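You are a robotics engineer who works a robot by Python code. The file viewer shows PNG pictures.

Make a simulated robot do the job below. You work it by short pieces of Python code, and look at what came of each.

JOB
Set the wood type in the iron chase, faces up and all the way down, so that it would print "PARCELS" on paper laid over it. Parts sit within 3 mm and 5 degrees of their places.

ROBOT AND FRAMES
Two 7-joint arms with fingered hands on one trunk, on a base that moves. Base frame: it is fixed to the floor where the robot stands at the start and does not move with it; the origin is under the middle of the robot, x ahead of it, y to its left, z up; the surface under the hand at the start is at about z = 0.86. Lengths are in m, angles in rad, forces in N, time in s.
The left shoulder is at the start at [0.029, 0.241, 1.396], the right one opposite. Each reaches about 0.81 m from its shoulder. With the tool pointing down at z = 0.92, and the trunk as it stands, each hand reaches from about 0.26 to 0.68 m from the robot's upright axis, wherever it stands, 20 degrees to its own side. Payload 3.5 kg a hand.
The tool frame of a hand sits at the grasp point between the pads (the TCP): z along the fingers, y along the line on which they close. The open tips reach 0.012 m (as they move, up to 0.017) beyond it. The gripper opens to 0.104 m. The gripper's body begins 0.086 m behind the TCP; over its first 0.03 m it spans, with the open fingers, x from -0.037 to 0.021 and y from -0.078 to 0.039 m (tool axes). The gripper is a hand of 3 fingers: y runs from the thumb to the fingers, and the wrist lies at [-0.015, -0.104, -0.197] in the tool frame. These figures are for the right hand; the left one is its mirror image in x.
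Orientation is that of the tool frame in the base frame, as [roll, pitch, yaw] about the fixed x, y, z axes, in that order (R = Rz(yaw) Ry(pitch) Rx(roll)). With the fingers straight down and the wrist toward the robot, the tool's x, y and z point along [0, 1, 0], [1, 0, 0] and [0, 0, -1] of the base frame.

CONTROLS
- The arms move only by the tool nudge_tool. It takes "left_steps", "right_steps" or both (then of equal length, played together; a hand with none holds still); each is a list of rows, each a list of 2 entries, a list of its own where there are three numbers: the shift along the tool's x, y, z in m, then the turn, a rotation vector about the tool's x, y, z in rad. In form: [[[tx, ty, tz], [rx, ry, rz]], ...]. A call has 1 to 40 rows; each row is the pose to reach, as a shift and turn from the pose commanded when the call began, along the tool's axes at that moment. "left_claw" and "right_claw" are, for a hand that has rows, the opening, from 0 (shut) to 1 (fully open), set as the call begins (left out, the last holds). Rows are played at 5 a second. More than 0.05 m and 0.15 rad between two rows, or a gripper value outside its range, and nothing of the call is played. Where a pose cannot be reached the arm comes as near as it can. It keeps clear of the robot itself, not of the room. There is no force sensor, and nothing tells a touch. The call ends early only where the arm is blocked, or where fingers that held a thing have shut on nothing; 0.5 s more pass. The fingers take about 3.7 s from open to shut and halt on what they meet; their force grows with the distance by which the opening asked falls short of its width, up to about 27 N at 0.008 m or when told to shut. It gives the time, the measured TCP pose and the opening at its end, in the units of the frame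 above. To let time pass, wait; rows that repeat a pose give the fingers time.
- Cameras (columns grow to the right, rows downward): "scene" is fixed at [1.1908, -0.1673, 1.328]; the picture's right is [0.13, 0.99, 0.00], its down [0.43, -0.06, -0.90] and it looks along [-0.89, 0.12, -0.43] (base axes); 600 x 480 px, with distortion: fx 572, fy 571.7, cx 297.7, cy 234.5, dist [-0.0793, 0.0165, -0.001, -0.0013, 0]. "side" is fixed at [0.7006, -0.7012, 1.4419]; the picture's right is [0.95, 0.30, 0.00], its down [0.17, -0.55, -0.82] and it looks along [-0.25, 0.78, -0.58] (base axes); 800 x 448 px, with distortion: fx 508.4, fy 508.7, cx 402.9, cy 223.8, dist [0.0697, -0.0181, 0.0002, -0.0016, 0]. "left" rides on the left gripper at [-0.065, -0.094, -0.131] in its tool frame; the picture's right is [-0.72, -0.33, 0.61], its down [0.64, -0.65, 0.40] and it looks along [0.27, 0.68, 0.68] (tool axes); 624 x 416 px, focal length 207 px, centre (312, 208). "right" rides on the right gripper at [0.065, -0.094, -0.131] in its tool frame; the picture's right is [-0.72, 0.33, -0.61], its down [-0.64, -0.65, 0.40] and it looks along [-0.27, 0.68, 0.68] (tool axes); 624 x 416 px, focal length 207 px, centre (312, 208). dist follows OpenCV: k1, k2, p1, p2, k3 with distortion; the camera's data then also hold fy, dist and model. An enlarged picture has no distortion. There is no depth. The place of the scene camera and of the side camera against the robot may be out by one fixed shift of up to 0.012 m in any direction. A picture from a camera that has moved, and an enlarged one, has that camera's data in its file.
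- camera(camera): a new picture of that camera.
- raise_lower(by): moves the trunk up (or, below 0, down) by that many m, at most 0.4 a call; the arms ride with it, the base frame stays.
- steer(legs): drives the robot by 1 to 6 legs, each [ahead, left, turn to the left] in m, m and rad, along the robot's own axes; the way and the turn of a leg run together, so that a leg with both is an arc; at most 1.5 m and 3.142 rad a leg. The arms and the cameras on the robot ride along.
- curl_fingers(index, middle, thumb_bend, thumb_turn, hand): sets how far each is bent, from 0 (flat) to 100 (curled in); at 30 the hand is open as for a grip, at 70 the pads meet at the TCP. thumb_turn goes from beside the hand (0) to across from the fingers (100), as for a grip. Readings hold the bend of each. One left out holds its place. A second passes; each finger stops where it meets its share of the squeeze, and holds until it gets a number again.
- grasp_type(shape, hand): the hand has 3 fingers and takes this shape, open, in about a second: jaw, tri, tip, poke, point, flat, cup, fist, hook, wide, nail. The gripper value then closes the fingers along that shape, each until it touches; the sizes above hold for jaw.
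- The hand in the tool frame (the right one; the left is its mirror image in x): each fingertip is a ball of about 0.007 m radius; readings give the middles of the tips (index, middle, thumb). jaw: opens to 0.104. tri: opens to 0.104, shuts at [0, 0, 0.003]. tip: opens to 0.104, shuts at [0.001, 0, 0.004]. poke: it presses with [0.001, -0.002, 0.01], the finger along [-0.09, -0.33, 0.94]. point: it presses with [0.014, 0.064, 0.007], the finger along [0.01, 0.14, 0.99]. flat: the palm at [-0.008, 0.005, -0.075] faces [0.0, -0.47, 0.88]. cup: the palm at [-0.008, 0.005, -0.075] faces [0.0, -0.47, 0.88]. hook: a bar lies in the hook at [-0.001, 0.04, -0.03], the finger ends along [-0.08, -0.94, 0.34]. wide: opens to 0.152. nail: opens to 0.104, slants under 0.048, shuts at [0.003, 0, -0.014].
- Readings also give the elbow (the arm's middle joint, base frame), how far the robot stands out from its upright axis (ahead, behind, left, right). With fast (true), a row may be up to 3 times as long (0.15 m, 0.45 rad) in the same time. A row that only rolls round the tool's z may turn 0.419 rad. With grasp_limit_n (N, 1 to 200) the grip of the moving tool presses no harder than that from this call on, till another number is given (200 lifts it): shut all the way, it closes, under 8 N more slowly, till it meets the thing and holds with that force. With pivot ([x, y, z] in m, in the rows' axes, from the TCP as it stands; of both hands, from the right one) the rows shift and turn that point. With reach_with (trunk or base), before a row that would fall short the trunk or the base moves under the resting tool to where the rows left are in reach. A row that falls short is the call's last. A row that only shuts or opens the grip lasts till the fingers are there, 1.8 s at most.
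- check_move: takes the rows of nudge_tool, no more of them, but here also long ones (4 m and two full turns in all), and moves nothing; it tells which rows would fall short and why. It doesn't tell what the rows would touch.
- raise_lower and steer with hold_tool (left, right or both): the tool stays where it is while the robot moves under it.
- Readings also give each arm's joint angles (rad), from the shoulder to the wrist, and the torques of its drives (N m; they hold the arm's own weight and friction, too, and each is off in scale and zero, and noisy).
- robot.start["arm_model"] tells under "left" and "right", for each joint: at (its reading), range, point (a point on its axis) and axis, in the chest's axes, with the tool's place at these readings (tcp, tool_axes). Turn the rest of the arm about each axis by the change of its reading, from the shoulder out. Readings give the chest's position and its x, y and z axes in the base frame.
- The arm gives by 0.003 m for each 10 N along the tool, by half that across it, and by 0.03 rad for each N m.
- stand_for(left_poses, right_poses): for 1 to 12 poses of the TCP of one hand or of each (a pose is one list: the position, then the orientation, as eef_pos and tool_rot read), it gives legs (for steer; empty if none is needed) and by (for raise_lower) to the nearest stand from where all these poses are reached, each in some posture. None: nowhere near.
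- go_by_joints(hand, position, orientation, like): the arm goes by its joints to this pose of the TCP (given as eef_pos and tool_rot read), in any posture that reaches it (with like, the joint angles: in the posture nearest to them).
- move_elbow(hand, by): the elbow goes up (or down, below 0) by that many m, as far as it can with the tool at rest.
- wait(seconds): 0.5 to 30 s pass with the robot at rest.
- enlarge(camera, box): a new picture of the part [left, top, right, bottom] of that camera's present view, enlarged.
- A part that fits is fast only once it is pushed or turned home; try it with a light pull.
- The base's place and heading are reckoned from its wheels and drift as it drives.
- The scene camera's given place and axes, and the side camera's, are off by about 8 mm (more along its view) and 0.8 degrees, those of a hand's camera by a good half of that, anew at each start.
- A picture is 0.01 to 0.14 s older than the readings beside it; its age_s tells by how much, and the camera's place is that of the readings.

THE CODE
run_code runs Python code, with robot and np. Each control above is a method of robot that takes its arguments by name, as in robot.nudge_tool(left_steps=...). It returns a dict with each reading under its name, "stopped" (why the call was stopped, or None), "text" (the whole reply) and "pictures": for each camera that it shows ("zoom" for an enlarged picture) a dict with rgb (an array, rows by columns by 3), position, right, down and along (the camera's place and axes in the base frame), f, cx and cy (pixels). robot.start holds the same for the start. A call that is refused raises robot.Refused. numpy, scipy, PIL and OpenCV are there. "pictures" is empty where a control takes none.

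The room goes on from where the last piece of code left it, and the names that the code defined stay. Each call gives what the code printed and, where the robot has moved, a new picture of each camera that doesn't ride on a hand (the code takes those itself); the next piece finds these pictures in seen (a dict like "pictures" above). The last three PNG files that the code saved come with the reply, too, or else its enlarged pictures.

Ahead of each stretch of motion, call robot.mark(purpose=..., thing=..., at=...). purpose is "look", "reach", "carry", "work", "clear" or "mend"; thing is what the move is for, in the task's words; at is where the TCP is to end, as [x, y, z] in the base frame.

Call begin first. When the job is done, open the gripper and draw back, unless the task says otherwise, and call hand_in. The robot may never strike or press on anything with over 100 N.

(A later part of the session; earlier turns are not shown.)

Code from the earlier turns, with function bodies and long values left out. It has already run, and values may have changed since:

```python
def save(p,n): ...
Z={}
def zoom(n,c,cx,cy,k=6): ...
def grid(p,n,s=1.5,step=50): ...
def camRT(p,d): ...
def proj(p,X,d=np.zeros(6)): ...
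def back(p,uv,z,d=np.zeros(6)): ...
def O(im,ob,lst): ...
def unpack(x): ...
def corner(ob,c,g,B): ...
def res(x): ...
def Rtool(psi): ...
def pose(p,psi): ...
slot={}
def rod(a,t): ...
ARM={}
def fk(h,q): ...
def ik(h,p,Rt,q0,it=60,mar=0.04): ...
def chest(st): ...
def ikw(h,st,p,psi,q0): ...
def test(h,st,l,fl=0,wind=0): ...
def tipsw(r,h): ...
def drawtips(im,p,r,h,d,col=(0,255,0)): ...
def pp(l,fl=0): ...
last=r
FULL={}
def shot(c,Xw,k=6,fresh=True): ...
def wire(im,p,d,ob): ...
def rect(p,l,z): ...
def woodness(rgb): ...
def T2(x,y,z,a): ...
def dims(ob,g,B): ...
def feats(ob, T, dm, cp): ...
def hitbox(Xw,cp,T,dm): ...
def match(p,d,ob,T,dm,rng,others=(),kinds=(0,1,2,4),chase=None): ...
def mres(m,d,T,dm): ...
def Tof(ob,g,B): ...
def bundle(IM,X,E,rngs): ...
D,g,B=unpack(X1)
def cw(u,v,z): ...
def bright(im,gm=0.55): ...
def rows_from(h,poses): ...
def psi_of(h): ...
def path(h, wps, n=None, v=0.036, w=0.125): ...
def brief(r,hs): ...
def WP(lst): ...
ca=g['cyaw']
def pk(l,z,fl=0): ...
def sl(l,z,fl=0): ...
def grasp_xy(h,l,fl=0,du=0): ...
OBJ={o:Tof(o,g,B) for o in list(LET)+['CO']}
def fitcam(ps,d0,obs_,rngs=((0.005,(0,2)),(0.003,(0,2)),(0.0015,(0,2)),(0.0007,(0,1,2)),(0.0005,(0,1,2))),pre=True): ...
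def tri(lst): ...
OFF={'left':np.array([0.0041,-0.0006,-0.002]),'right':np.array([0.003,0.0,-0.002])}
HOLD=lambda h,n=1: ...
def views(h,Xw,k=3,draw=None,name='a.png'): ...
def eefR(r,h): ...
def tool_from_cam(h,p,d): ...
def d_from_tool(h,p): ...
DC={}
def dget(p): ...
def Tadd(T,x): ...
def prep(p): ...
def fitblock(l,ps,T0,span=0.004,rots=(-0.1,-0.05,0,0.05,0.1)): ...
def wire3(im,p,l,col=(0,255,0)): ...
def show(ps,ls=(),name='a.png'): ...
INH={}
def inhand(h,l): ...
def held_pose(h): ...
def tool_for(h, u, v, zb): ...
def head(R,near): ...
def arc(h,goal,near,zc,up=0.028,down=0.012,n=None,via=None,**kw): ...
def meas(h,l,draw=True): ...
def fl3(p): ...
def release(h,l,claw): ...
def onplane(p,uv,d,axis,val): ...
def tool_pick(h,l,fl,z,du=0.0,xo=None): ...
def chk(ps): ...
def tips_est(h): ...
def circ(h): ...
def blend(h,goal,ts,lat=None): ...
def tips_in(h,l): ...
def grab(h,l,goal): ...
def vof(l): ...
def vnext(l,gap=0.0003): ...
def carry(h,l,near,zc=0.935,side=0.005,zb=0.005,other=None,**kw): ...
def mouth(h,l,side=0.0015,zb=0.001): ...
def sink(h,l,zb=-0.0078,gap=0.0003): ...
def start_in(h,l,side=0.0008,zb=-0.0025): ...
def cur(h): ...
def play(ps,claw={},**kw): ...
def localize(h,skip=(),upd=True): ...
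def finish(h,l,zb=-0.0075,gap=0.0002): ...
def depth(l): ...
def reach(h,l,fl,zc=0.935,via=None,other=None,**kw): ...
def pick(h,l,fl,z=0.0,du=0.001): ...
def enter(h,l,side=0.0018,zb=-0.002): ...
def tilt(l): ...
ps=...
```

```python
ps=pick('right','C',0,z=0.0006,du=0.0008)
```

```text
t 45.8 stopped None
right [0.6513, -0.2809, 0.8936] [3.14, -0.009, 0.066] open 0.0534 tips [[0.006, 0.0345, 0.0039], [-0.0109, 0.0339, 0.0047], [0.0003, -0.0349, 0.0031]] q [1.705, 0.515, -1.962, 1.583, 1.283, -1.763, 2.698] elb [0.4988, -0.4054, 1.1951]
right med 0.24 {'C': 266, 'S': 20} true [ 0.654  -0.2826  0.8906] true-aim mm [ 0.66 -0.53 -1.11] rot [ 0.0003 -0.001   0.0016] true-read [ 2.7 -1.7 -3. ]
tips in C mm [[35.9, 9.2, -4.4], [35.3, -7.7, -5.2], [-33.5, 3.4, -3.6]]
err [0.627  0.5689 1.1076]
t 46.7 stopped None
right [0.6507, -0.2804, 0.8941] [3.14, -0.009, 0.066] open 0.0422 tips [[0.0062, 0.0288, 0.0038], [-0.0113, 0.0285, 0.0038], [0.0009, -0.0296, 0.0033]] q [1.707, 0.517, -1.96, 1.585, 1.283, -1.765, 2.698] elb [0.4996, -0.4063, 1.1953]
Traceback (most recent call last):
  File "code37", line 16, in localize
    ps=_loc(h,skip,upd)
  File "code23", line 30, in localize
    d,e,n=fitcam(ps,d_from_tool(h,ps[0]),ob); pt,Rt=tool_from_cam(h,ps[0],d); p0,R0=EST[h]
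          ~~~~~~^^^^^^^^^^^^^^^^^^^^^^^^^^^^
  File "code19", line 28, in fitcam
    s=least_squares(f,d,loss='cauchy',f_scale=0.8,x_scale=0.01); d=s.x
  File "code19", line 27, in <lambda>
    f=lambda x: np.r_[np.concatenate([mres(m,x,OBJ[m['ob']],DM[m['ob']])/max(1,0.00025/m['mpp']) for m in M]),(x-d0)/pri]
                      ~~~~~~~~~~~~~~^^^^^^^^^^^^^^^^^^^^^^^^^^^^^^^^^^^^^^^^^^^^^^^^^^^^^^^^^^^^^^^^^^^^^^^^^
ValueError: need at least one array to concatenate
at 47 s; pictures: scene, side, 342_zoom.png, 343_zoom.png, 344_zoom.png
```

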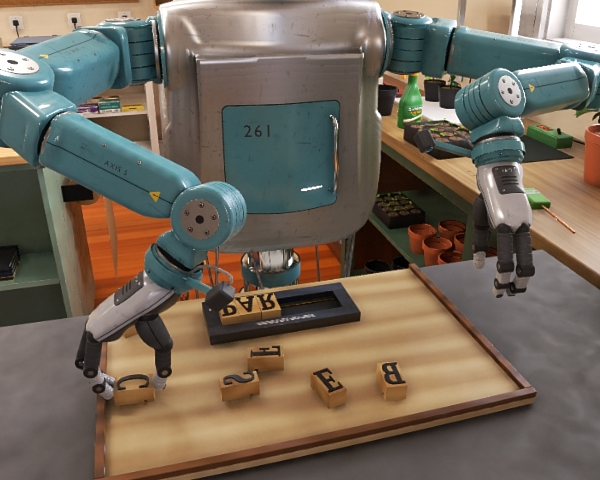

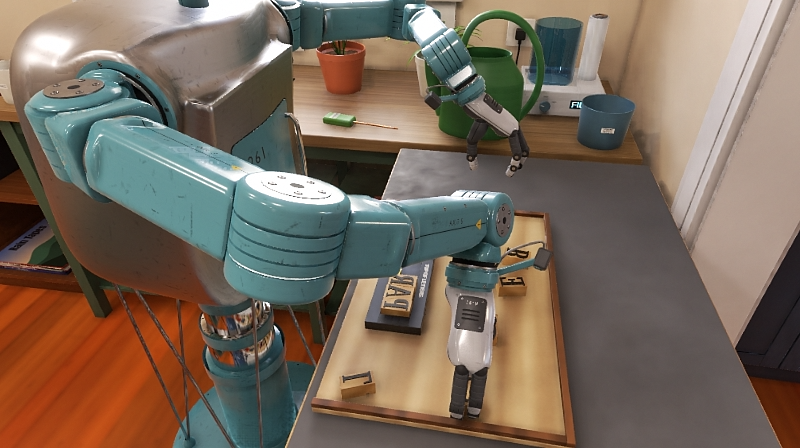

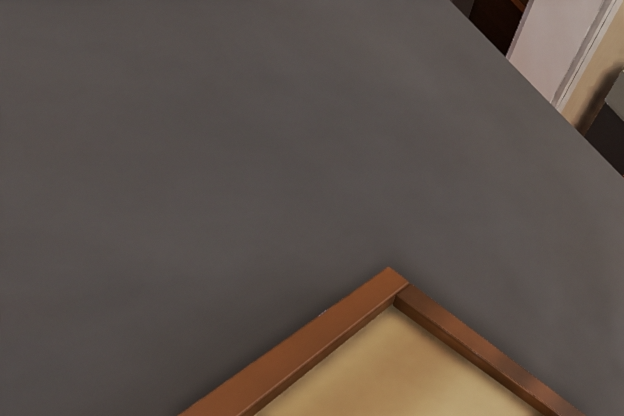

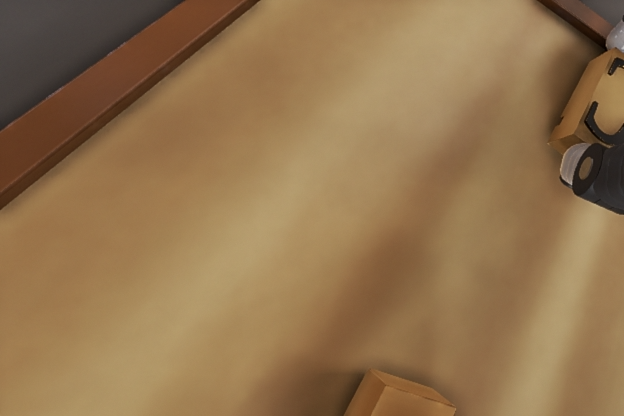

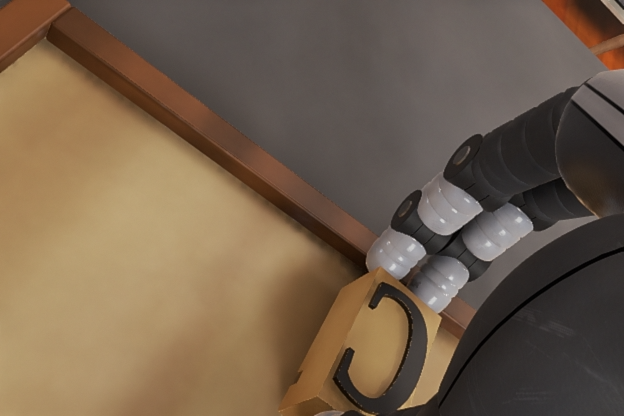

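```python
_loc2=localize
def localize(h,skip=(),upd=True):
    try: return _loc2(h,skip,upd)
    except ValueError:
        print('no landmarks'); DC[h]=d_from_tool(h,FULL[h])
localize('right',skip=('C',)); t=OBJ['C'][1]; ps=[shot('right',t,3,False),shot('scene',t,6)]
fitblock('C',ps,OBJ['C']); inhand('right','C'); tips_in('right','C'); show(ps,['C'],'b.png')
if tilt('C')<1.5 and abs(INH['right'][1][2])<0.0015: ps=carry('right','C',ca,zc=0.937,up=0.026,down=0.013)
```

```text
no landmarks
C med 0.21 {'right': 183, 'scene': 191} pos [ 0.6498 -0.2812  0.8904] in chase: top [ 117.72 -206.84    4.86] bottom [ 117.7  -206.93  -15.95] rpy deg [ -0.03  -0.27 -94.48]
in hand mm [-3.4  -1.03  1.27] [-0.03 -0.27 -0.53]
tips in C mm [[29.7, 9.9, -2.7], [29.6, -7.6, -2.7], [-28.6, 4.0, -1.9]]
18
every row is in reach
t 50.7 stopped None
right [0.5009, -0.0725, 0.9145] [3.137, 0.004, 1.715] open 0.0414 tips [[0.0061, 0.0274, 0.0037], [-0.0113, 0.0272, 0.0044], [0.0011, -0.0281, 0.0025]] q [1.834, 0.26, -2.054, 2.3, 0.782, -1.48, 2.157] elb [0.514, -0.3288, 1.2341]
right med 0.24 {'R': 22, 'E': 184, 'S': 22, 'B': 108, 'F': 36, 'CO': 110} true [ 0.5051 -0.0734  0.9113] true-aim mm [ 0.74  1.24 -1.36] rot [-0.0028 -0.0073  0.0006] true-read [ 4.2 -0.9 -3.2]
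C med 0.25 {'right': 185, 'side': 189, 'scene': 92} pos [ 0.5042 -0.0762  0.9118] in chase: top [ 0.57 15.74 26.28] bottom [ 0.39 15.67  5.48] rpy deg [-0.17  0.52 -0.04]
in hand mm [-2.67 -1.36 -0.56] [ 0.01  0.63 -0.61]
at 51 s; pictures: scene, side, b.png, a.png
```

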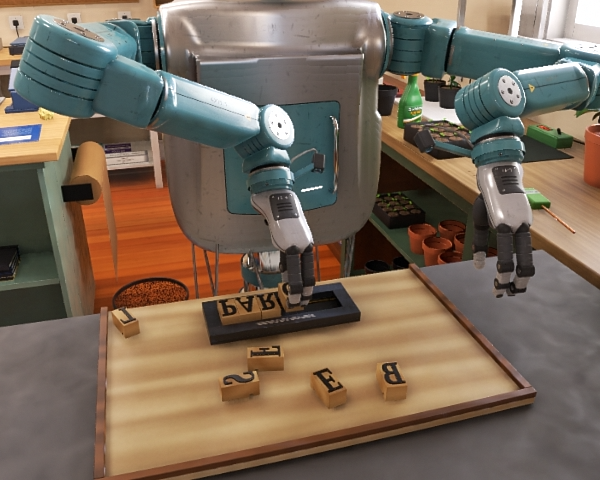

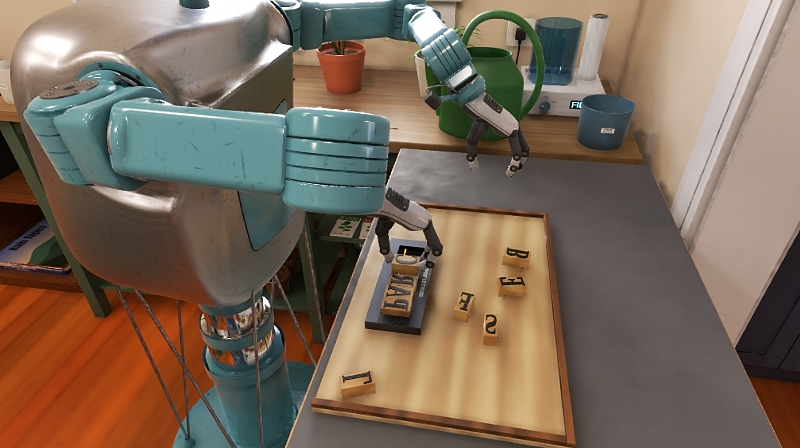

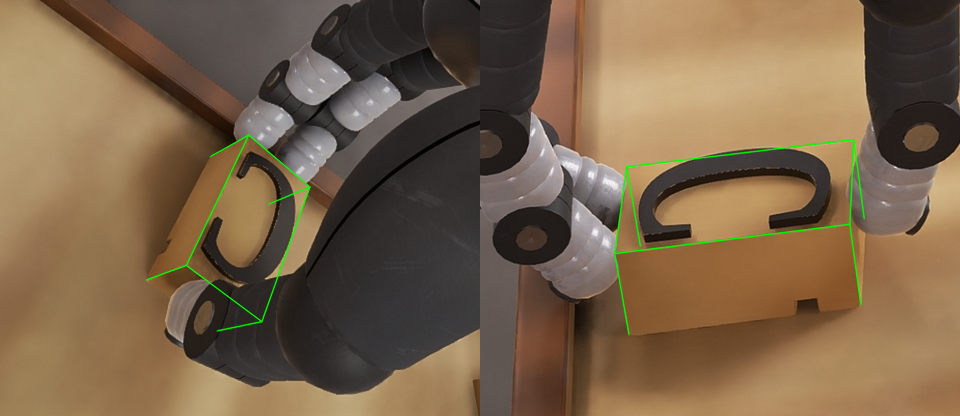

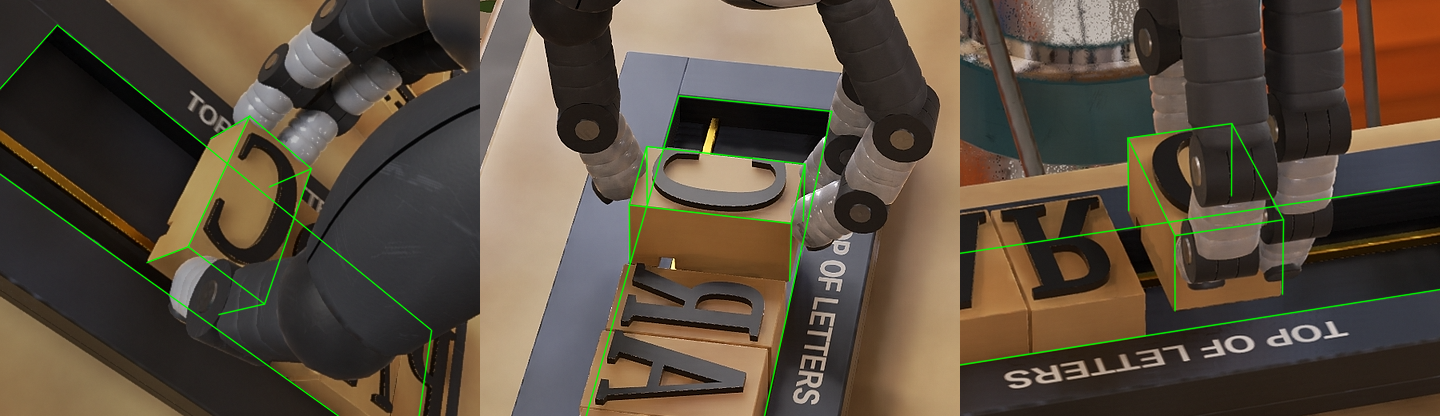

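```python
ps=enter('right','C')
if depth('C')<-0.001 and tilt('C')<1.2: ps=finish('right','C',zb=-0.0075,gap=-0.0002)
```

```text
t 51.6 stopped None
right [0.5003, -0.0774, 0.9072] [3.127, -0.005, 1.712] open 0.0414 tips [[0.0061, 0.0274, 0.0037], [-0.0113, 0.0272, 0.0044], [0.0011, -0.0281, 0.0025]] q [1.815, 0.272, -2.079, 2.313, 0.731, -1.485, 2.176] elb [0.5138, -0.3289, 1.2227]
right med 0.24 {'R': 21, 'E': 182, 'S': 13, 'B': 111, 'F': 26, 'CO': 109} true [ 0.5044 -0.0783  0.904 ] true-aim mm [-0.8   0.2   0.19] rot [ 0.0035 -0.0012 -0.0009] true-read [ 4.1 -0.9 -3.2]
C med 0.25 {'right': 186, 'side': 176, 'scene': 86} pos [ 0.5037 -0.0812  0.9043] in chase: top [-0.52 10.84 18.78] bottom [-0.45 10.76 -2.02] rpy deg [-0.23 -0.2  -0.03]
in hand mm [-2.81 -1.11 -0.35] [-0.41  0.53 -0.58]
t 52.5 stopped None
right [0.5008, -0.0803, 0.901] [3.127, -0.005, 1.712] open 0.0414 tips [[0.0061, 0.0274, 0.0037], [-0.0113, 0.0272, 0.0044], [0.0014, -0.0284, 0.0029]] q [1.805, 0.279, -2.093, 2.311, 0.712, -1.48, 2.176] elb [0.5139, -0.3363, 1.2209]
right med 0.24 {'R': 20, 'E': 185, 'B': 103, 'F': 24, 'CO': 107} true [ 0.5056 -0.0808  0.8982] true-aim mm [ 0.33 -0.2  -0.38] rot [-0.0044 -0.0064 -0.002 ] true-read [ 4.8 -0.5 -2.8]
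C med 0.27 {'right': 178, 'side': 170, 'scene': 51} pos [ 0.5043 -0.0834  0.8989] in chase: top [-0.21  8.53 13.33] bottom [-0.07  8.65 -7.47] rpy deg [ 0.31 -0.4  -0.62]
in hand mm [-2.4  -1.61 -0.76] [ 0.19  0.47 -1.08]
at 52 s; pictures: scene, side, a.png
```

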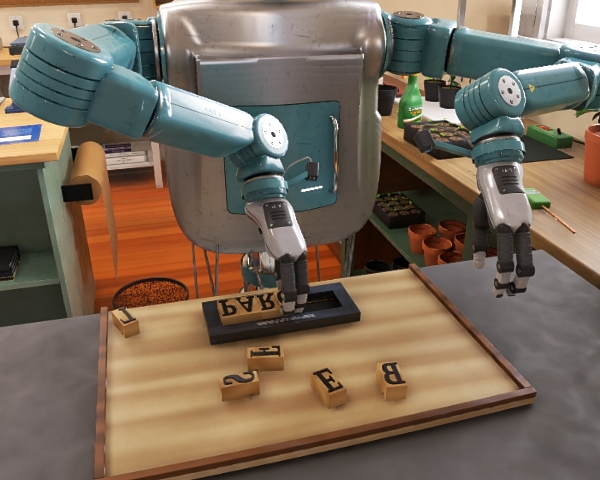

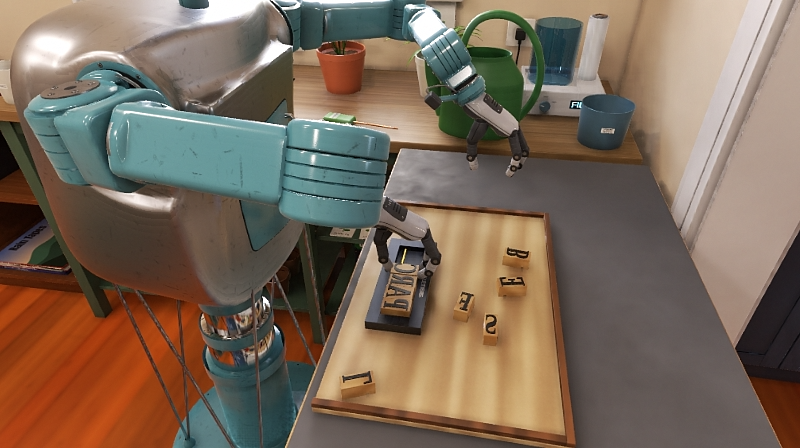

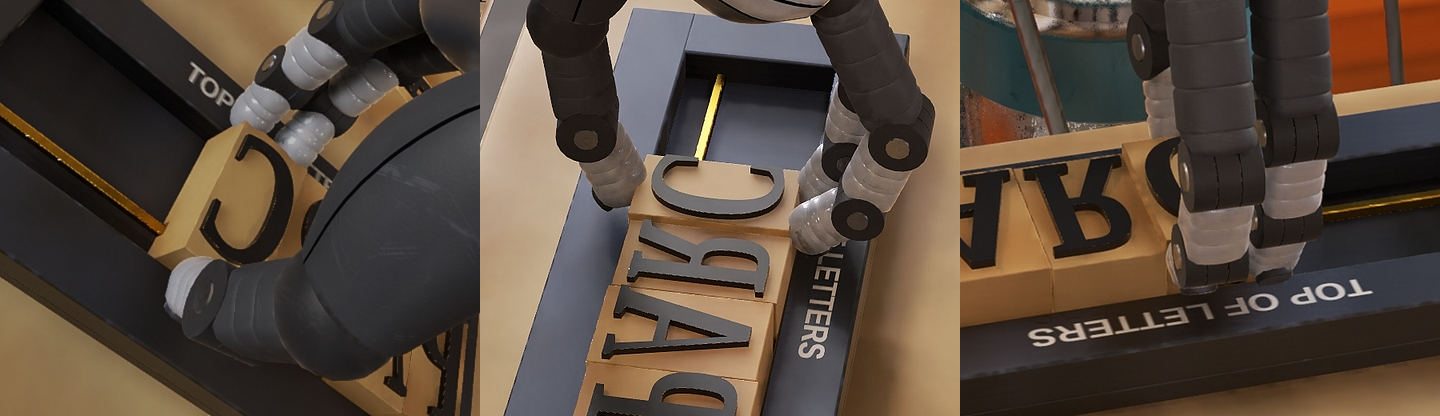

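```python
ps=release('right','C',0.55); show(ps,name='b.png')
def refit(ls,camsl=('side','scene')):
    for l in ls:
        t=OBJ[l][1]; fitblock(l,[shot(c_,t,6 if c_ in('side','scene') else 3,False) for c_ in camsl],OBJ[l],0.002,(0,))
refit('PAR')
if depth('C')<-0.009: ps=reach('right','E',0,zc=0.93)
```

```text
t 54.0 stopped None
right [0.5009, -0.0802, 0.9014] [3.127, -0.005, 1.712] open 0.0563 tips [[0.0064, 0.0344, 0.0039], [-0.0108, 0.0358, 0.0033], [-0.0004, -0.0351, 0.0031]] q [1.805, 0.279, -2.093, 2.311, 0.712, -1.48, 2.176] elb [0.5139, -0.3363, 1.2209]
right med 0.24 {'R': 25, 'E': 185, 'S': 13, 'B': 104, 'F': 40, 'CO': 107} true [ 0.5057 -0.0808  0.8984] true-aim mm [0.05 0.07 0.23] rot [ 0.0004 -0.0006 -0.0002] true-read [ 4.8 -0.6 -3. ]
C med 0.34 {'right': 195, 'side': 147, 'scene': 67} pos [ 0.5044 -0.0831  0.897 ] in chase: top [-0.15  8.9  11.41] bottom [-0.19  9.08 -9.39] rpy deg [ 0.5   0.12 -0.49]
P med 0.22 {'side': 197, 'scene': 191} pos [ 0.5158 -0.1659  0.8971] in chase: top [  0.23 -74.71  11.55] bottom [  0.23 -74.54  -9.25] rpy deg [ 0.47  0.   -0.14]
A med 0.23 {'side': 188, 'scene': 189} pos [ 0.5115 -0.139   0.8971] in chase: top [ -0.48 -47.46  11.56] bottom [ -0.55 -47.54  -9.24] rpy deg [-0.21  0.18 -0.14]
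R med 0.23 {'side': 195, 'scene': 202} pos [ 0.5085 -0.1103  0.8971] in chase: top [  0.35 -18.67  11.57] bottom [  0.3  -18.75  -9.23] rpy deg [-0.22  0.14 -0.07]
8
every row is in reach
t 56.1 stopped None
right [0.675, -0.0514, 0.9177] [3.14, 0.003, 1.923] open 0.0564 tips [[0.0064, 0.0344, 0.0039], [-0.0108, 0.0358, 0.0033], [-0.0004, -0.0351, 0.0031]] q [1.847, 0.312, -2.066, 1.681, 0.942, -0.901, 1.459] elb [0.5071, -0.3442, 1.2338]
right med 0.23 {'E': 383, 'B': 449, 'F': 142} true [ 0.6785 -0.0526  0.9157] true-aim mm [ 0.25 -0.1   0.58] rot [-0.0009 -0.0059  0.0056] true-read [ 3.5 -1.2 -2. ]
tips in E mm [[35.4, 8.9, 20.8], [36.9, -8.3, 21.5], [-34.1, 1.7, 21.3]]
at 56 s; pictures: scene, side, b.png, a.png
```

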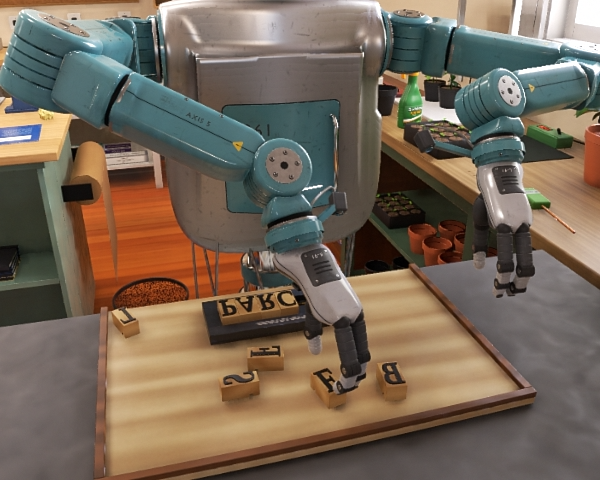

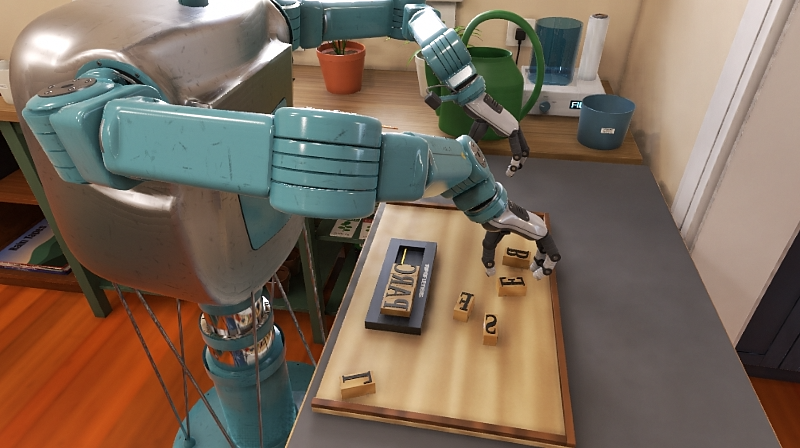

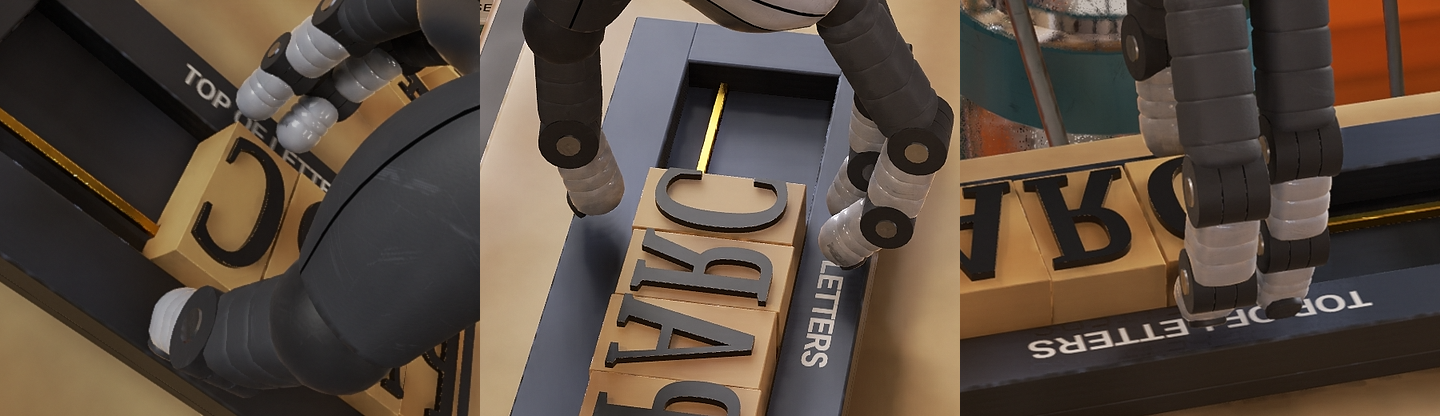

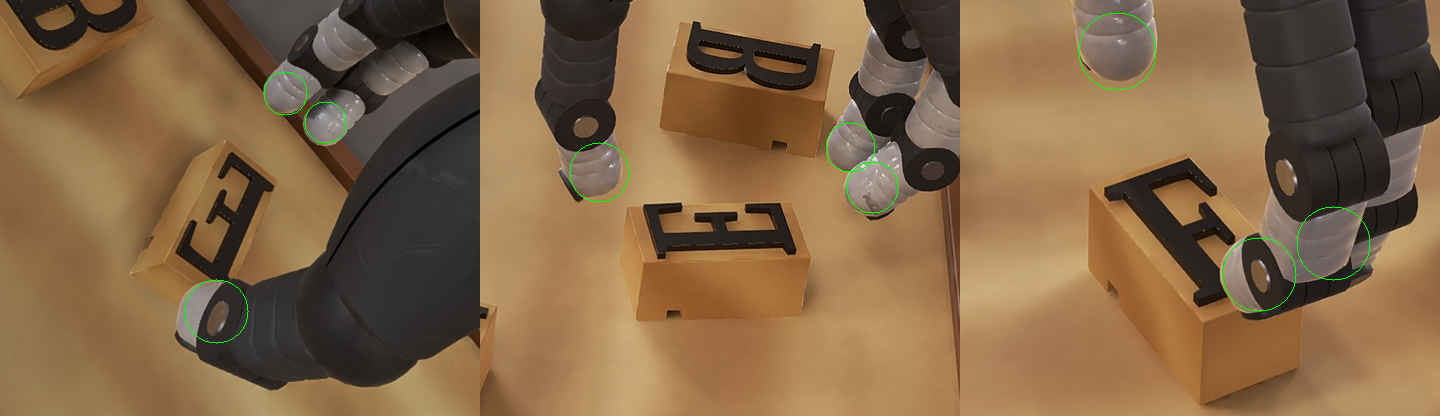

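```python
refit('RC')
ps=pick('right','E',0,z=0.0002); show(ps,['E'],'b.png')
if tilt('E')<1.5 and abs(INH['right'][1][2])<0.0015: ps=carry('right','E',ca,zc=0.933,up=0.024,down=0.012)
```

```text
R med 0.23 {'side': 199, 'scene': 204} pos [ 0.5085 -0.1103  0.8971] in chase: top [  0.34 -18.67  11.56] bottom [  0.29 -18.77  -9.24] rpy deg [-0.28  0.14 -0.02]
C med 0.21 {'side': 167, 'scene': 191} pos [ 0.5044 -0.0834  0.8971] in chase: top [-0.18  8.61 11.56] bottom [-0.22  8.51 -9.25] rpy deg [-0.28  0.09 -0.2 ]
t 56.9 stopped None
right [0.6738, -0.0507, 0.8938] [-3.135, -0.001, 1.916] open 0.0564 tips [[0.0064, 0.0344, 0.0039], [-0.0108, 0.0358, 0.0033], [-0.0004, -0.0351, 0.0031]] q [1.789, 0.298, -2.073, 1.646, 0.895, -0.89, 1.482] elb [0.5104, -0.3412, 1.2191]
right med 0.24 {'E': 301, 'B': 444, 'F': 68} true [ 0.6782 -0.0522  0.8912] true-aim mm [-0.33  0.28 -0.13] rot [ 0.0004  0.003  -0.0039] true-read [ 4.4 -1.5 -2.6]
tips in E mm [[35.2, 9.2, -3.9], [36.5, -8.1, -3.3], [-34.3, 2.6, -2.9]]
err [ 0.3783 -0.2173  0.1288]
t 58.4 stopped None
right [0.6738, -0.0508, 0.8941] [-3.137, -0.001, 1.916] open 0.0407 tips [[0.006, 0.026, 0.004], [-0.0104, 0.0272, 0.0031], [0.0002, -0.0291, 0.0028]] q [1.789, 0.3, -2.073, 1.646, 0.894, -0.89, 1.482] elb [0.5104, -0.3412, 1.2191]
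right med 0.25 {'B': 453, 'F': 67} true [ 0.6781 -0.0523  0.8914] true-aim mm [-0.01 -0.13  0.28] rot [ 0.0006 -0.0019  0.0008] true-read [ 4.3 -1.5 -2.7]
E med 0.22 {'right': 204, 'side': 208, 'scene': 182} pos [ 0.6777 -0.0558  0.8914] in chase: top [175.28  12.94   5.84] bottom [175.27  13.53 -14.95] rpy deg [ 1.59 -0.3  11.89]
in hand mm [-3.13 -1.58  0.03] [ 1.52 -0.34 -0.21]
tips in E mm [[27.5, 9.1, -4.4], [28.8, -7.2, -3.0], [-27.5, 3.2, -2.7]]
at 58 s; pictures: scene, side, a.png, b.png
```

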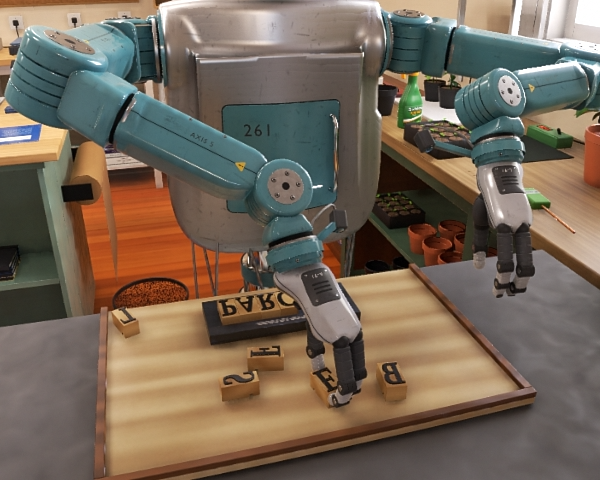

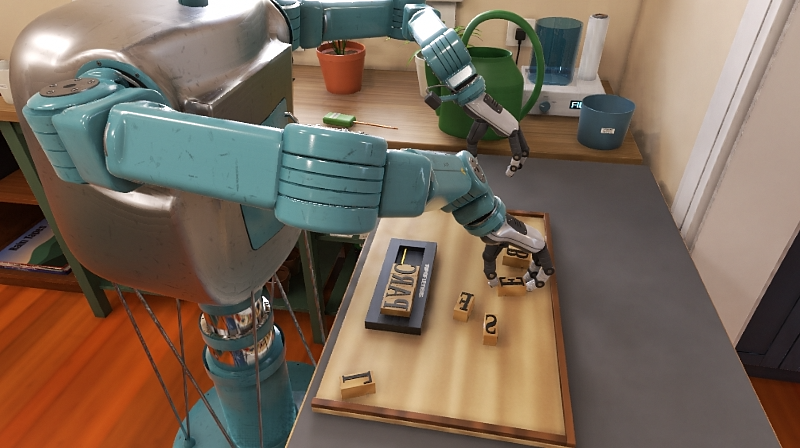

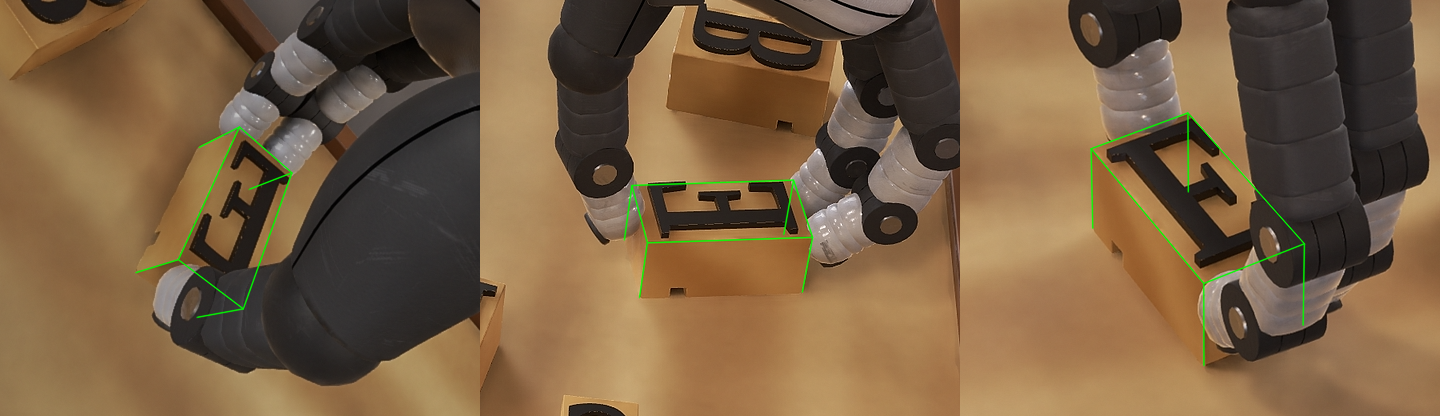

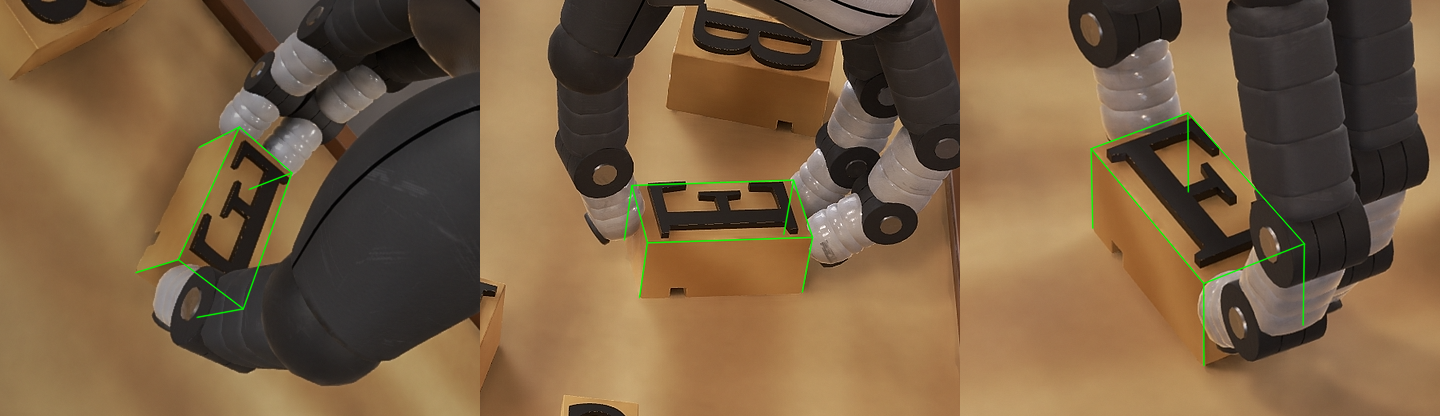

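```python
ps=carry('right','E',ca,zc=0.933,up=0.024,down=0.012)
```

```text
10
every row is in reach
t 60.9 stopped None
right [0.498, -0.0499, 0.9141] [-3.135, 0.025, 1.71] open 0.04 tips [[0.006, 0.026, 0.004], [-0.0104, 0.0272, 0.0031], [0.0002, -0.0291, 0.0028]] q [1.84, 0.157, -2.042, 2.224, 0.845, -1.484, 2.171] elb [0.5154, -0.2964, 1.234]
right med 0.24 {'C': 42, 'B': 22, 'F': 34, 'CO': 34} true [ 0.5019 -0.0508  0.9101] true-aim mm [ 0.18 -0.21 -1.23] rot [ 0.001  -0.0048 -0.0014] true-read [ 3.9 -0.9 -4. ]
E med 0.25 {'right': 197, 'side': 155, 'scene': 74} pos [ 0.4999 -0.0538  0.9107] in chase: top [-0.66 38.48 25.13] bottom [-0.72 38.17  4.33] rpy deg [-0.85  0.18  0.25]
in hand mm [-2.75 -2.39 -0.54] [0.65 0.11 0.13]
at 61 s; pictures: scene, side, a.png
```

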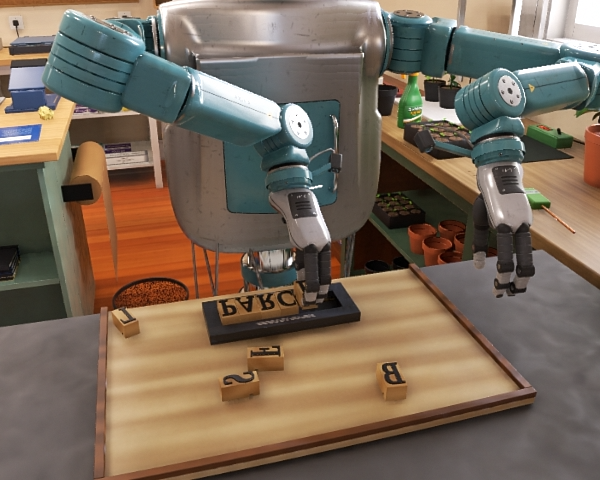

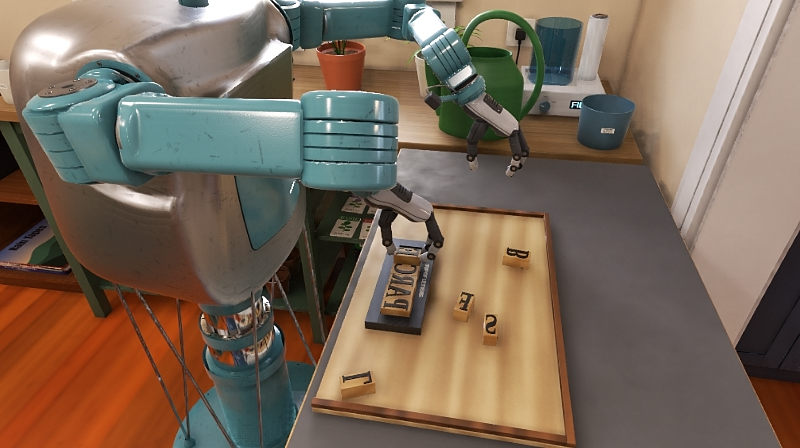

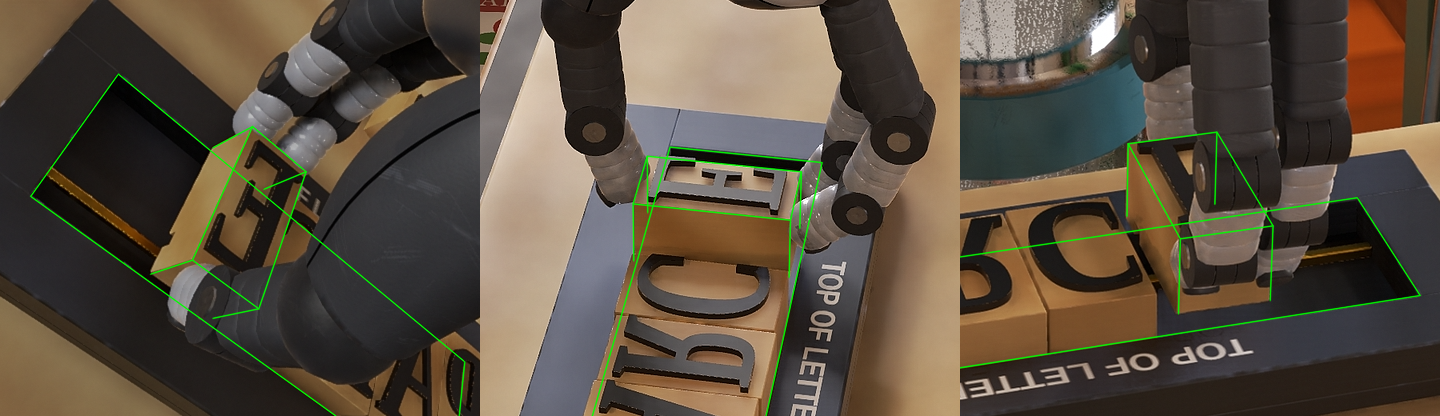

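```python
def finish(h,l,zb=-0.0075,gap=0.0002):
    play({h:blend(h,tool_for(h,0,vnext(l,gap),zb),[0.6,0.97,1],[0.1,0.45,1])}); return meas(h,l,False)
ps=enter('right','E',side=0.0022)
if depth('E')<-0.001 and tilt('E')<1.2: ps=finish('right','E',zb=-0.0075,gap=-0.0006)
```

```text
t 62.0 stopped None
right [0.4988, -0.0518, 0.9071] [-3.14, 0.013, 1.706] open 0.04 tips [[0.006, 0.026, 0.004], [-0.0104, 0.0272, 0.0031], [0.0002, -0.0291, 0.0028]] q [1.778, 0.195, -2.018, 2.231, 0.796, -1.518, 2.145] elb [0.516, -0.3071, 1.2187]
right med 0.2 {'C': 25, 'B': 9, 'F': 30, 'CO': 34} true [ 0.5029 -0.054   0.9048] true-aim mm [-0.1  -0.37  1.03] rot [0.0017 0.0006 0.0041] true-read [ 4.1 -2.2 -2.3]
E med 0.23 {'right': 197, 'side': 157, 'scene': 62} pos [ 0.501  -0.057   0.9053] in chase: top [-0.06 35.15 19.78] bottom [-0.09 35.12 -1.02] rpy deg [-0.09  0.1   0.05]
in hand mm [-2.75 -2.31 -0.5 ] [ 0.46  0.19 -0.04]
t 62.9 stopped None
right [0.5008, -0.0566, 0.9014] [-3.14, 0.013, 1.706] open 0.0399 tips [[0.006, 0.026, 0.004], [-0.0104, 0.0272, 0.0031], [0.0002, -0.0291, 0.0028]] q [1.766, 0.202, -2.032, 2.229, 0.773, -1.513, 2.147] elb [0.5127, -0.3079, 1.2129]
right med 0.04 {'C': 20, 'F': 32, 'CO': 112} true [ 0.5044 -0.0567  0.8976] true-aim mm [ 1.09 -0.01 -0.74] rot [-0.0048 -0.0045 -0.001 ] true-read [ 3.6 -0.1 -3.8]
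E med 0.26 {'right': 183, 'side': 158, 'scene': 72} pos [ 0.5017 -0.0595  0.8988] in chase: top [ 0.32 32.58 13.24] bottom [ 0.31 32.66 -7.57] rpy deg [ 0.21  0.02 -0.17]
in hand mm [-2.43 -3.06 -1.18] [ 0.98  0.43 -0.16]
at 63 s; pictures: scene, side, a.png
```

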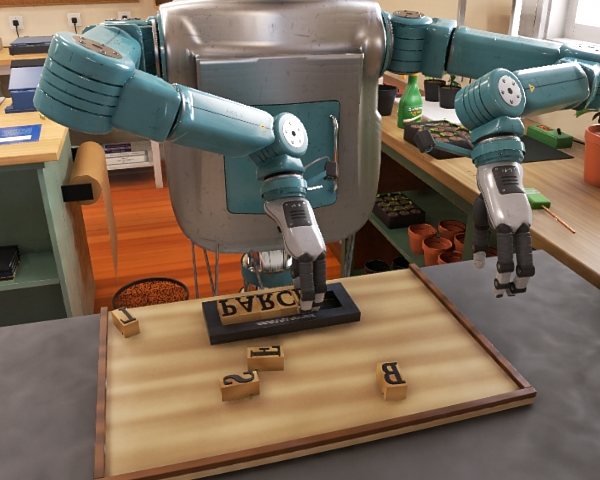

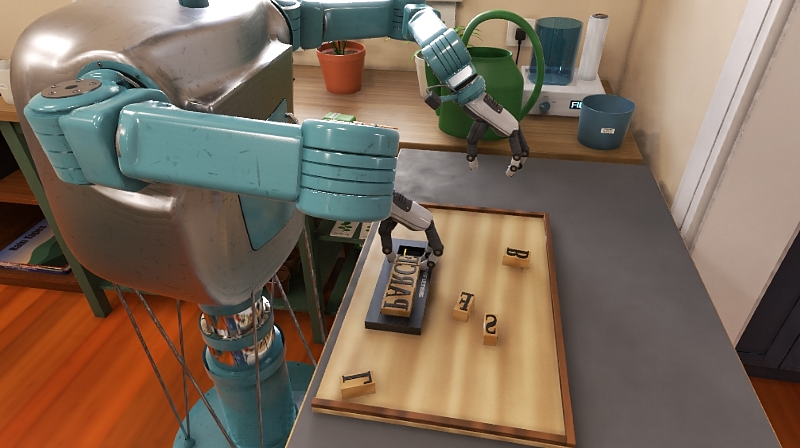

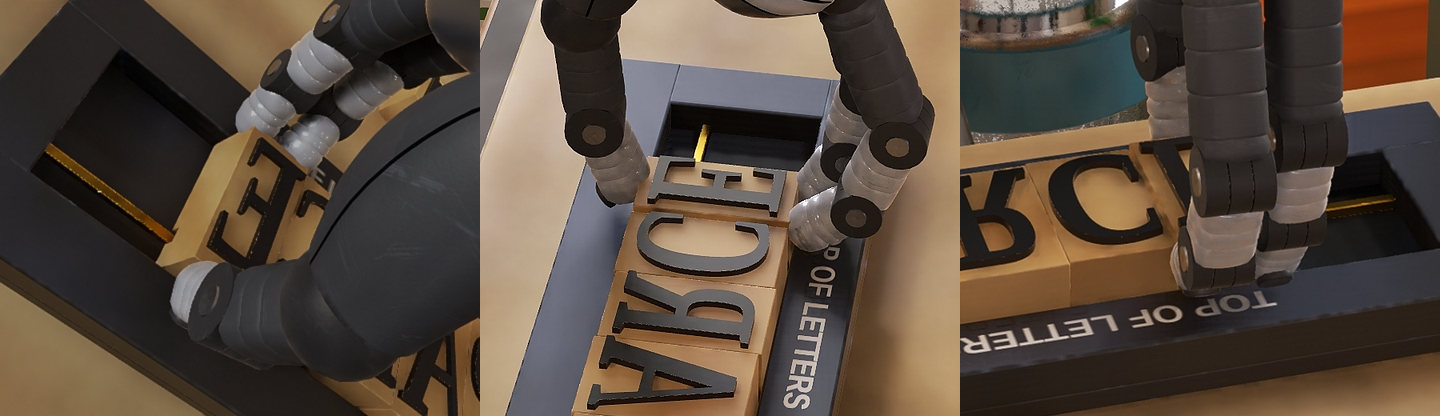

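```python
ps=release('right','E',0.55); show(ps,name='b.png'); refit('RC')
print(last['chest position'],last['chest axes'])
aL=B['L'][2]+np.pi; slot['L']=cw(0,vnext('L'),0)[:2]; slot['S']=cw(0,0.076,0)[:2]
o=np.r_[OFF['right'],0]
seq=[[0.504,-0.057,0.935,ca],[0.55,-0.17,0.935,0.3],[0.545,-0.27,0.93,aL],pk('L',0.913,np.pi),pk('L',0.891,np.pi),pk('L',0.91,np.pi),[0.52,-0.28,0.925,aL+0.5],[0.52,-0.2,0.935,aL+1.3],sl('L',0.935,np.pi),sl('L',0.898,np.pi)]
chk({'right':WP(seq)})
m=ARM['right']
for q4 in (2.3,2.4,2.45,2.5): 
    q=m['at'].copy(); q[3]=q4; Pp=fk('right',q)[2]; print(q4,np.linalg.norm(Pp[5]-Pp[1]))
Rc=np.array(last['chest axes']).T; pc=np.array(last['chest position']); sh=Rc@m['pt'][1]+pc
for dz in (0,0.05,0.08):
    print(dz,[round(float(np.linalg.norm(np.array(x[:3])-OFF['right']+Rtool(x[3]).apply([-0.015,-0.104,-0.197])-sh-[-0.18*dz,0,dz])),3) for x in seq])
```

```text
t 64.1 stopped None
right [0.5008, -0.0565, 0.9017] [-3.14, 0.013, 1.706] open 0.0555 tips [[0.0062, 0.0361, 0.0045], [-0.0103, 0.0354, 0.004], [-0.0004, -0.0365, 0.0036]] q [1.768, 0.202, -2.032, 2.229, 0.775, -1.513, 2.147] elb [0.5127, -0.3079, 1.2129]
right med 0.1 {'C': 22, 'B': 6, 'F': 48, 'CO': 111} true [ 0.5044 -0.0567  0.8979] true-aim mm [0.01 0.08 0.26] rot [-0.0008  0.0011  0.0001] true-read [ 3.6 -0.2 -3.8]
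E med 0.27 {'right': 207, 'side': 146, 'scene': 57} pos [ 0.5017 -0.0585  0.8969] in chase: top [ 0.52 33.61 11.37] bottom [ 0.46 33.84 -9.43] rpy deg [0.64 0.15 0.11]
R med 0.24 {'side': 200, 'scene': 197} pos [ 0.5085 -0.1105  0.8971] in chase: top [  0.34 -18.86  11.57] bottom [  0.29 -19.    -9.23] rpy deg [-0.39  0.13  0.18]
C med 0.23 {'side': 160, 'scene': 185} pos [ 0.5045 -0.0843  0.8971] in chase: top [-0.16  7.68 11.56] bottom [-0.19  7.6  -9.24] rpy deg [-0.2   0.11  0.19]
[0.1688, -0.0652, 1.2063] [[0.9873, 0.0954, -0.1268], [-0.0962, 0.9954, 0.0], [0.1263, 0.0122, 0.9919]]
every row is in reach
2.3 0.2901586444089131
2.4 0.26462122138560784
2.45 0.25160920268446024
2.5 0.23844706226769857
0 [0.295, 0.264, 0.259, 0.239, 0.248, 0.24, 0.284, 0.351, 0.489, 0.496]
0.05 [0.316, 0.289, 0.286, 0.269, 0.281, 0.271, 0.309, 0.373, 0.506, 0.516]
0.08 [0.332, 0.307, 0.305, 0.29, 0.304, 0.292, 0.328, 0.389, 0.518, 0.529]
at 64 s; pictures: scene, side, a.png, b.png
```

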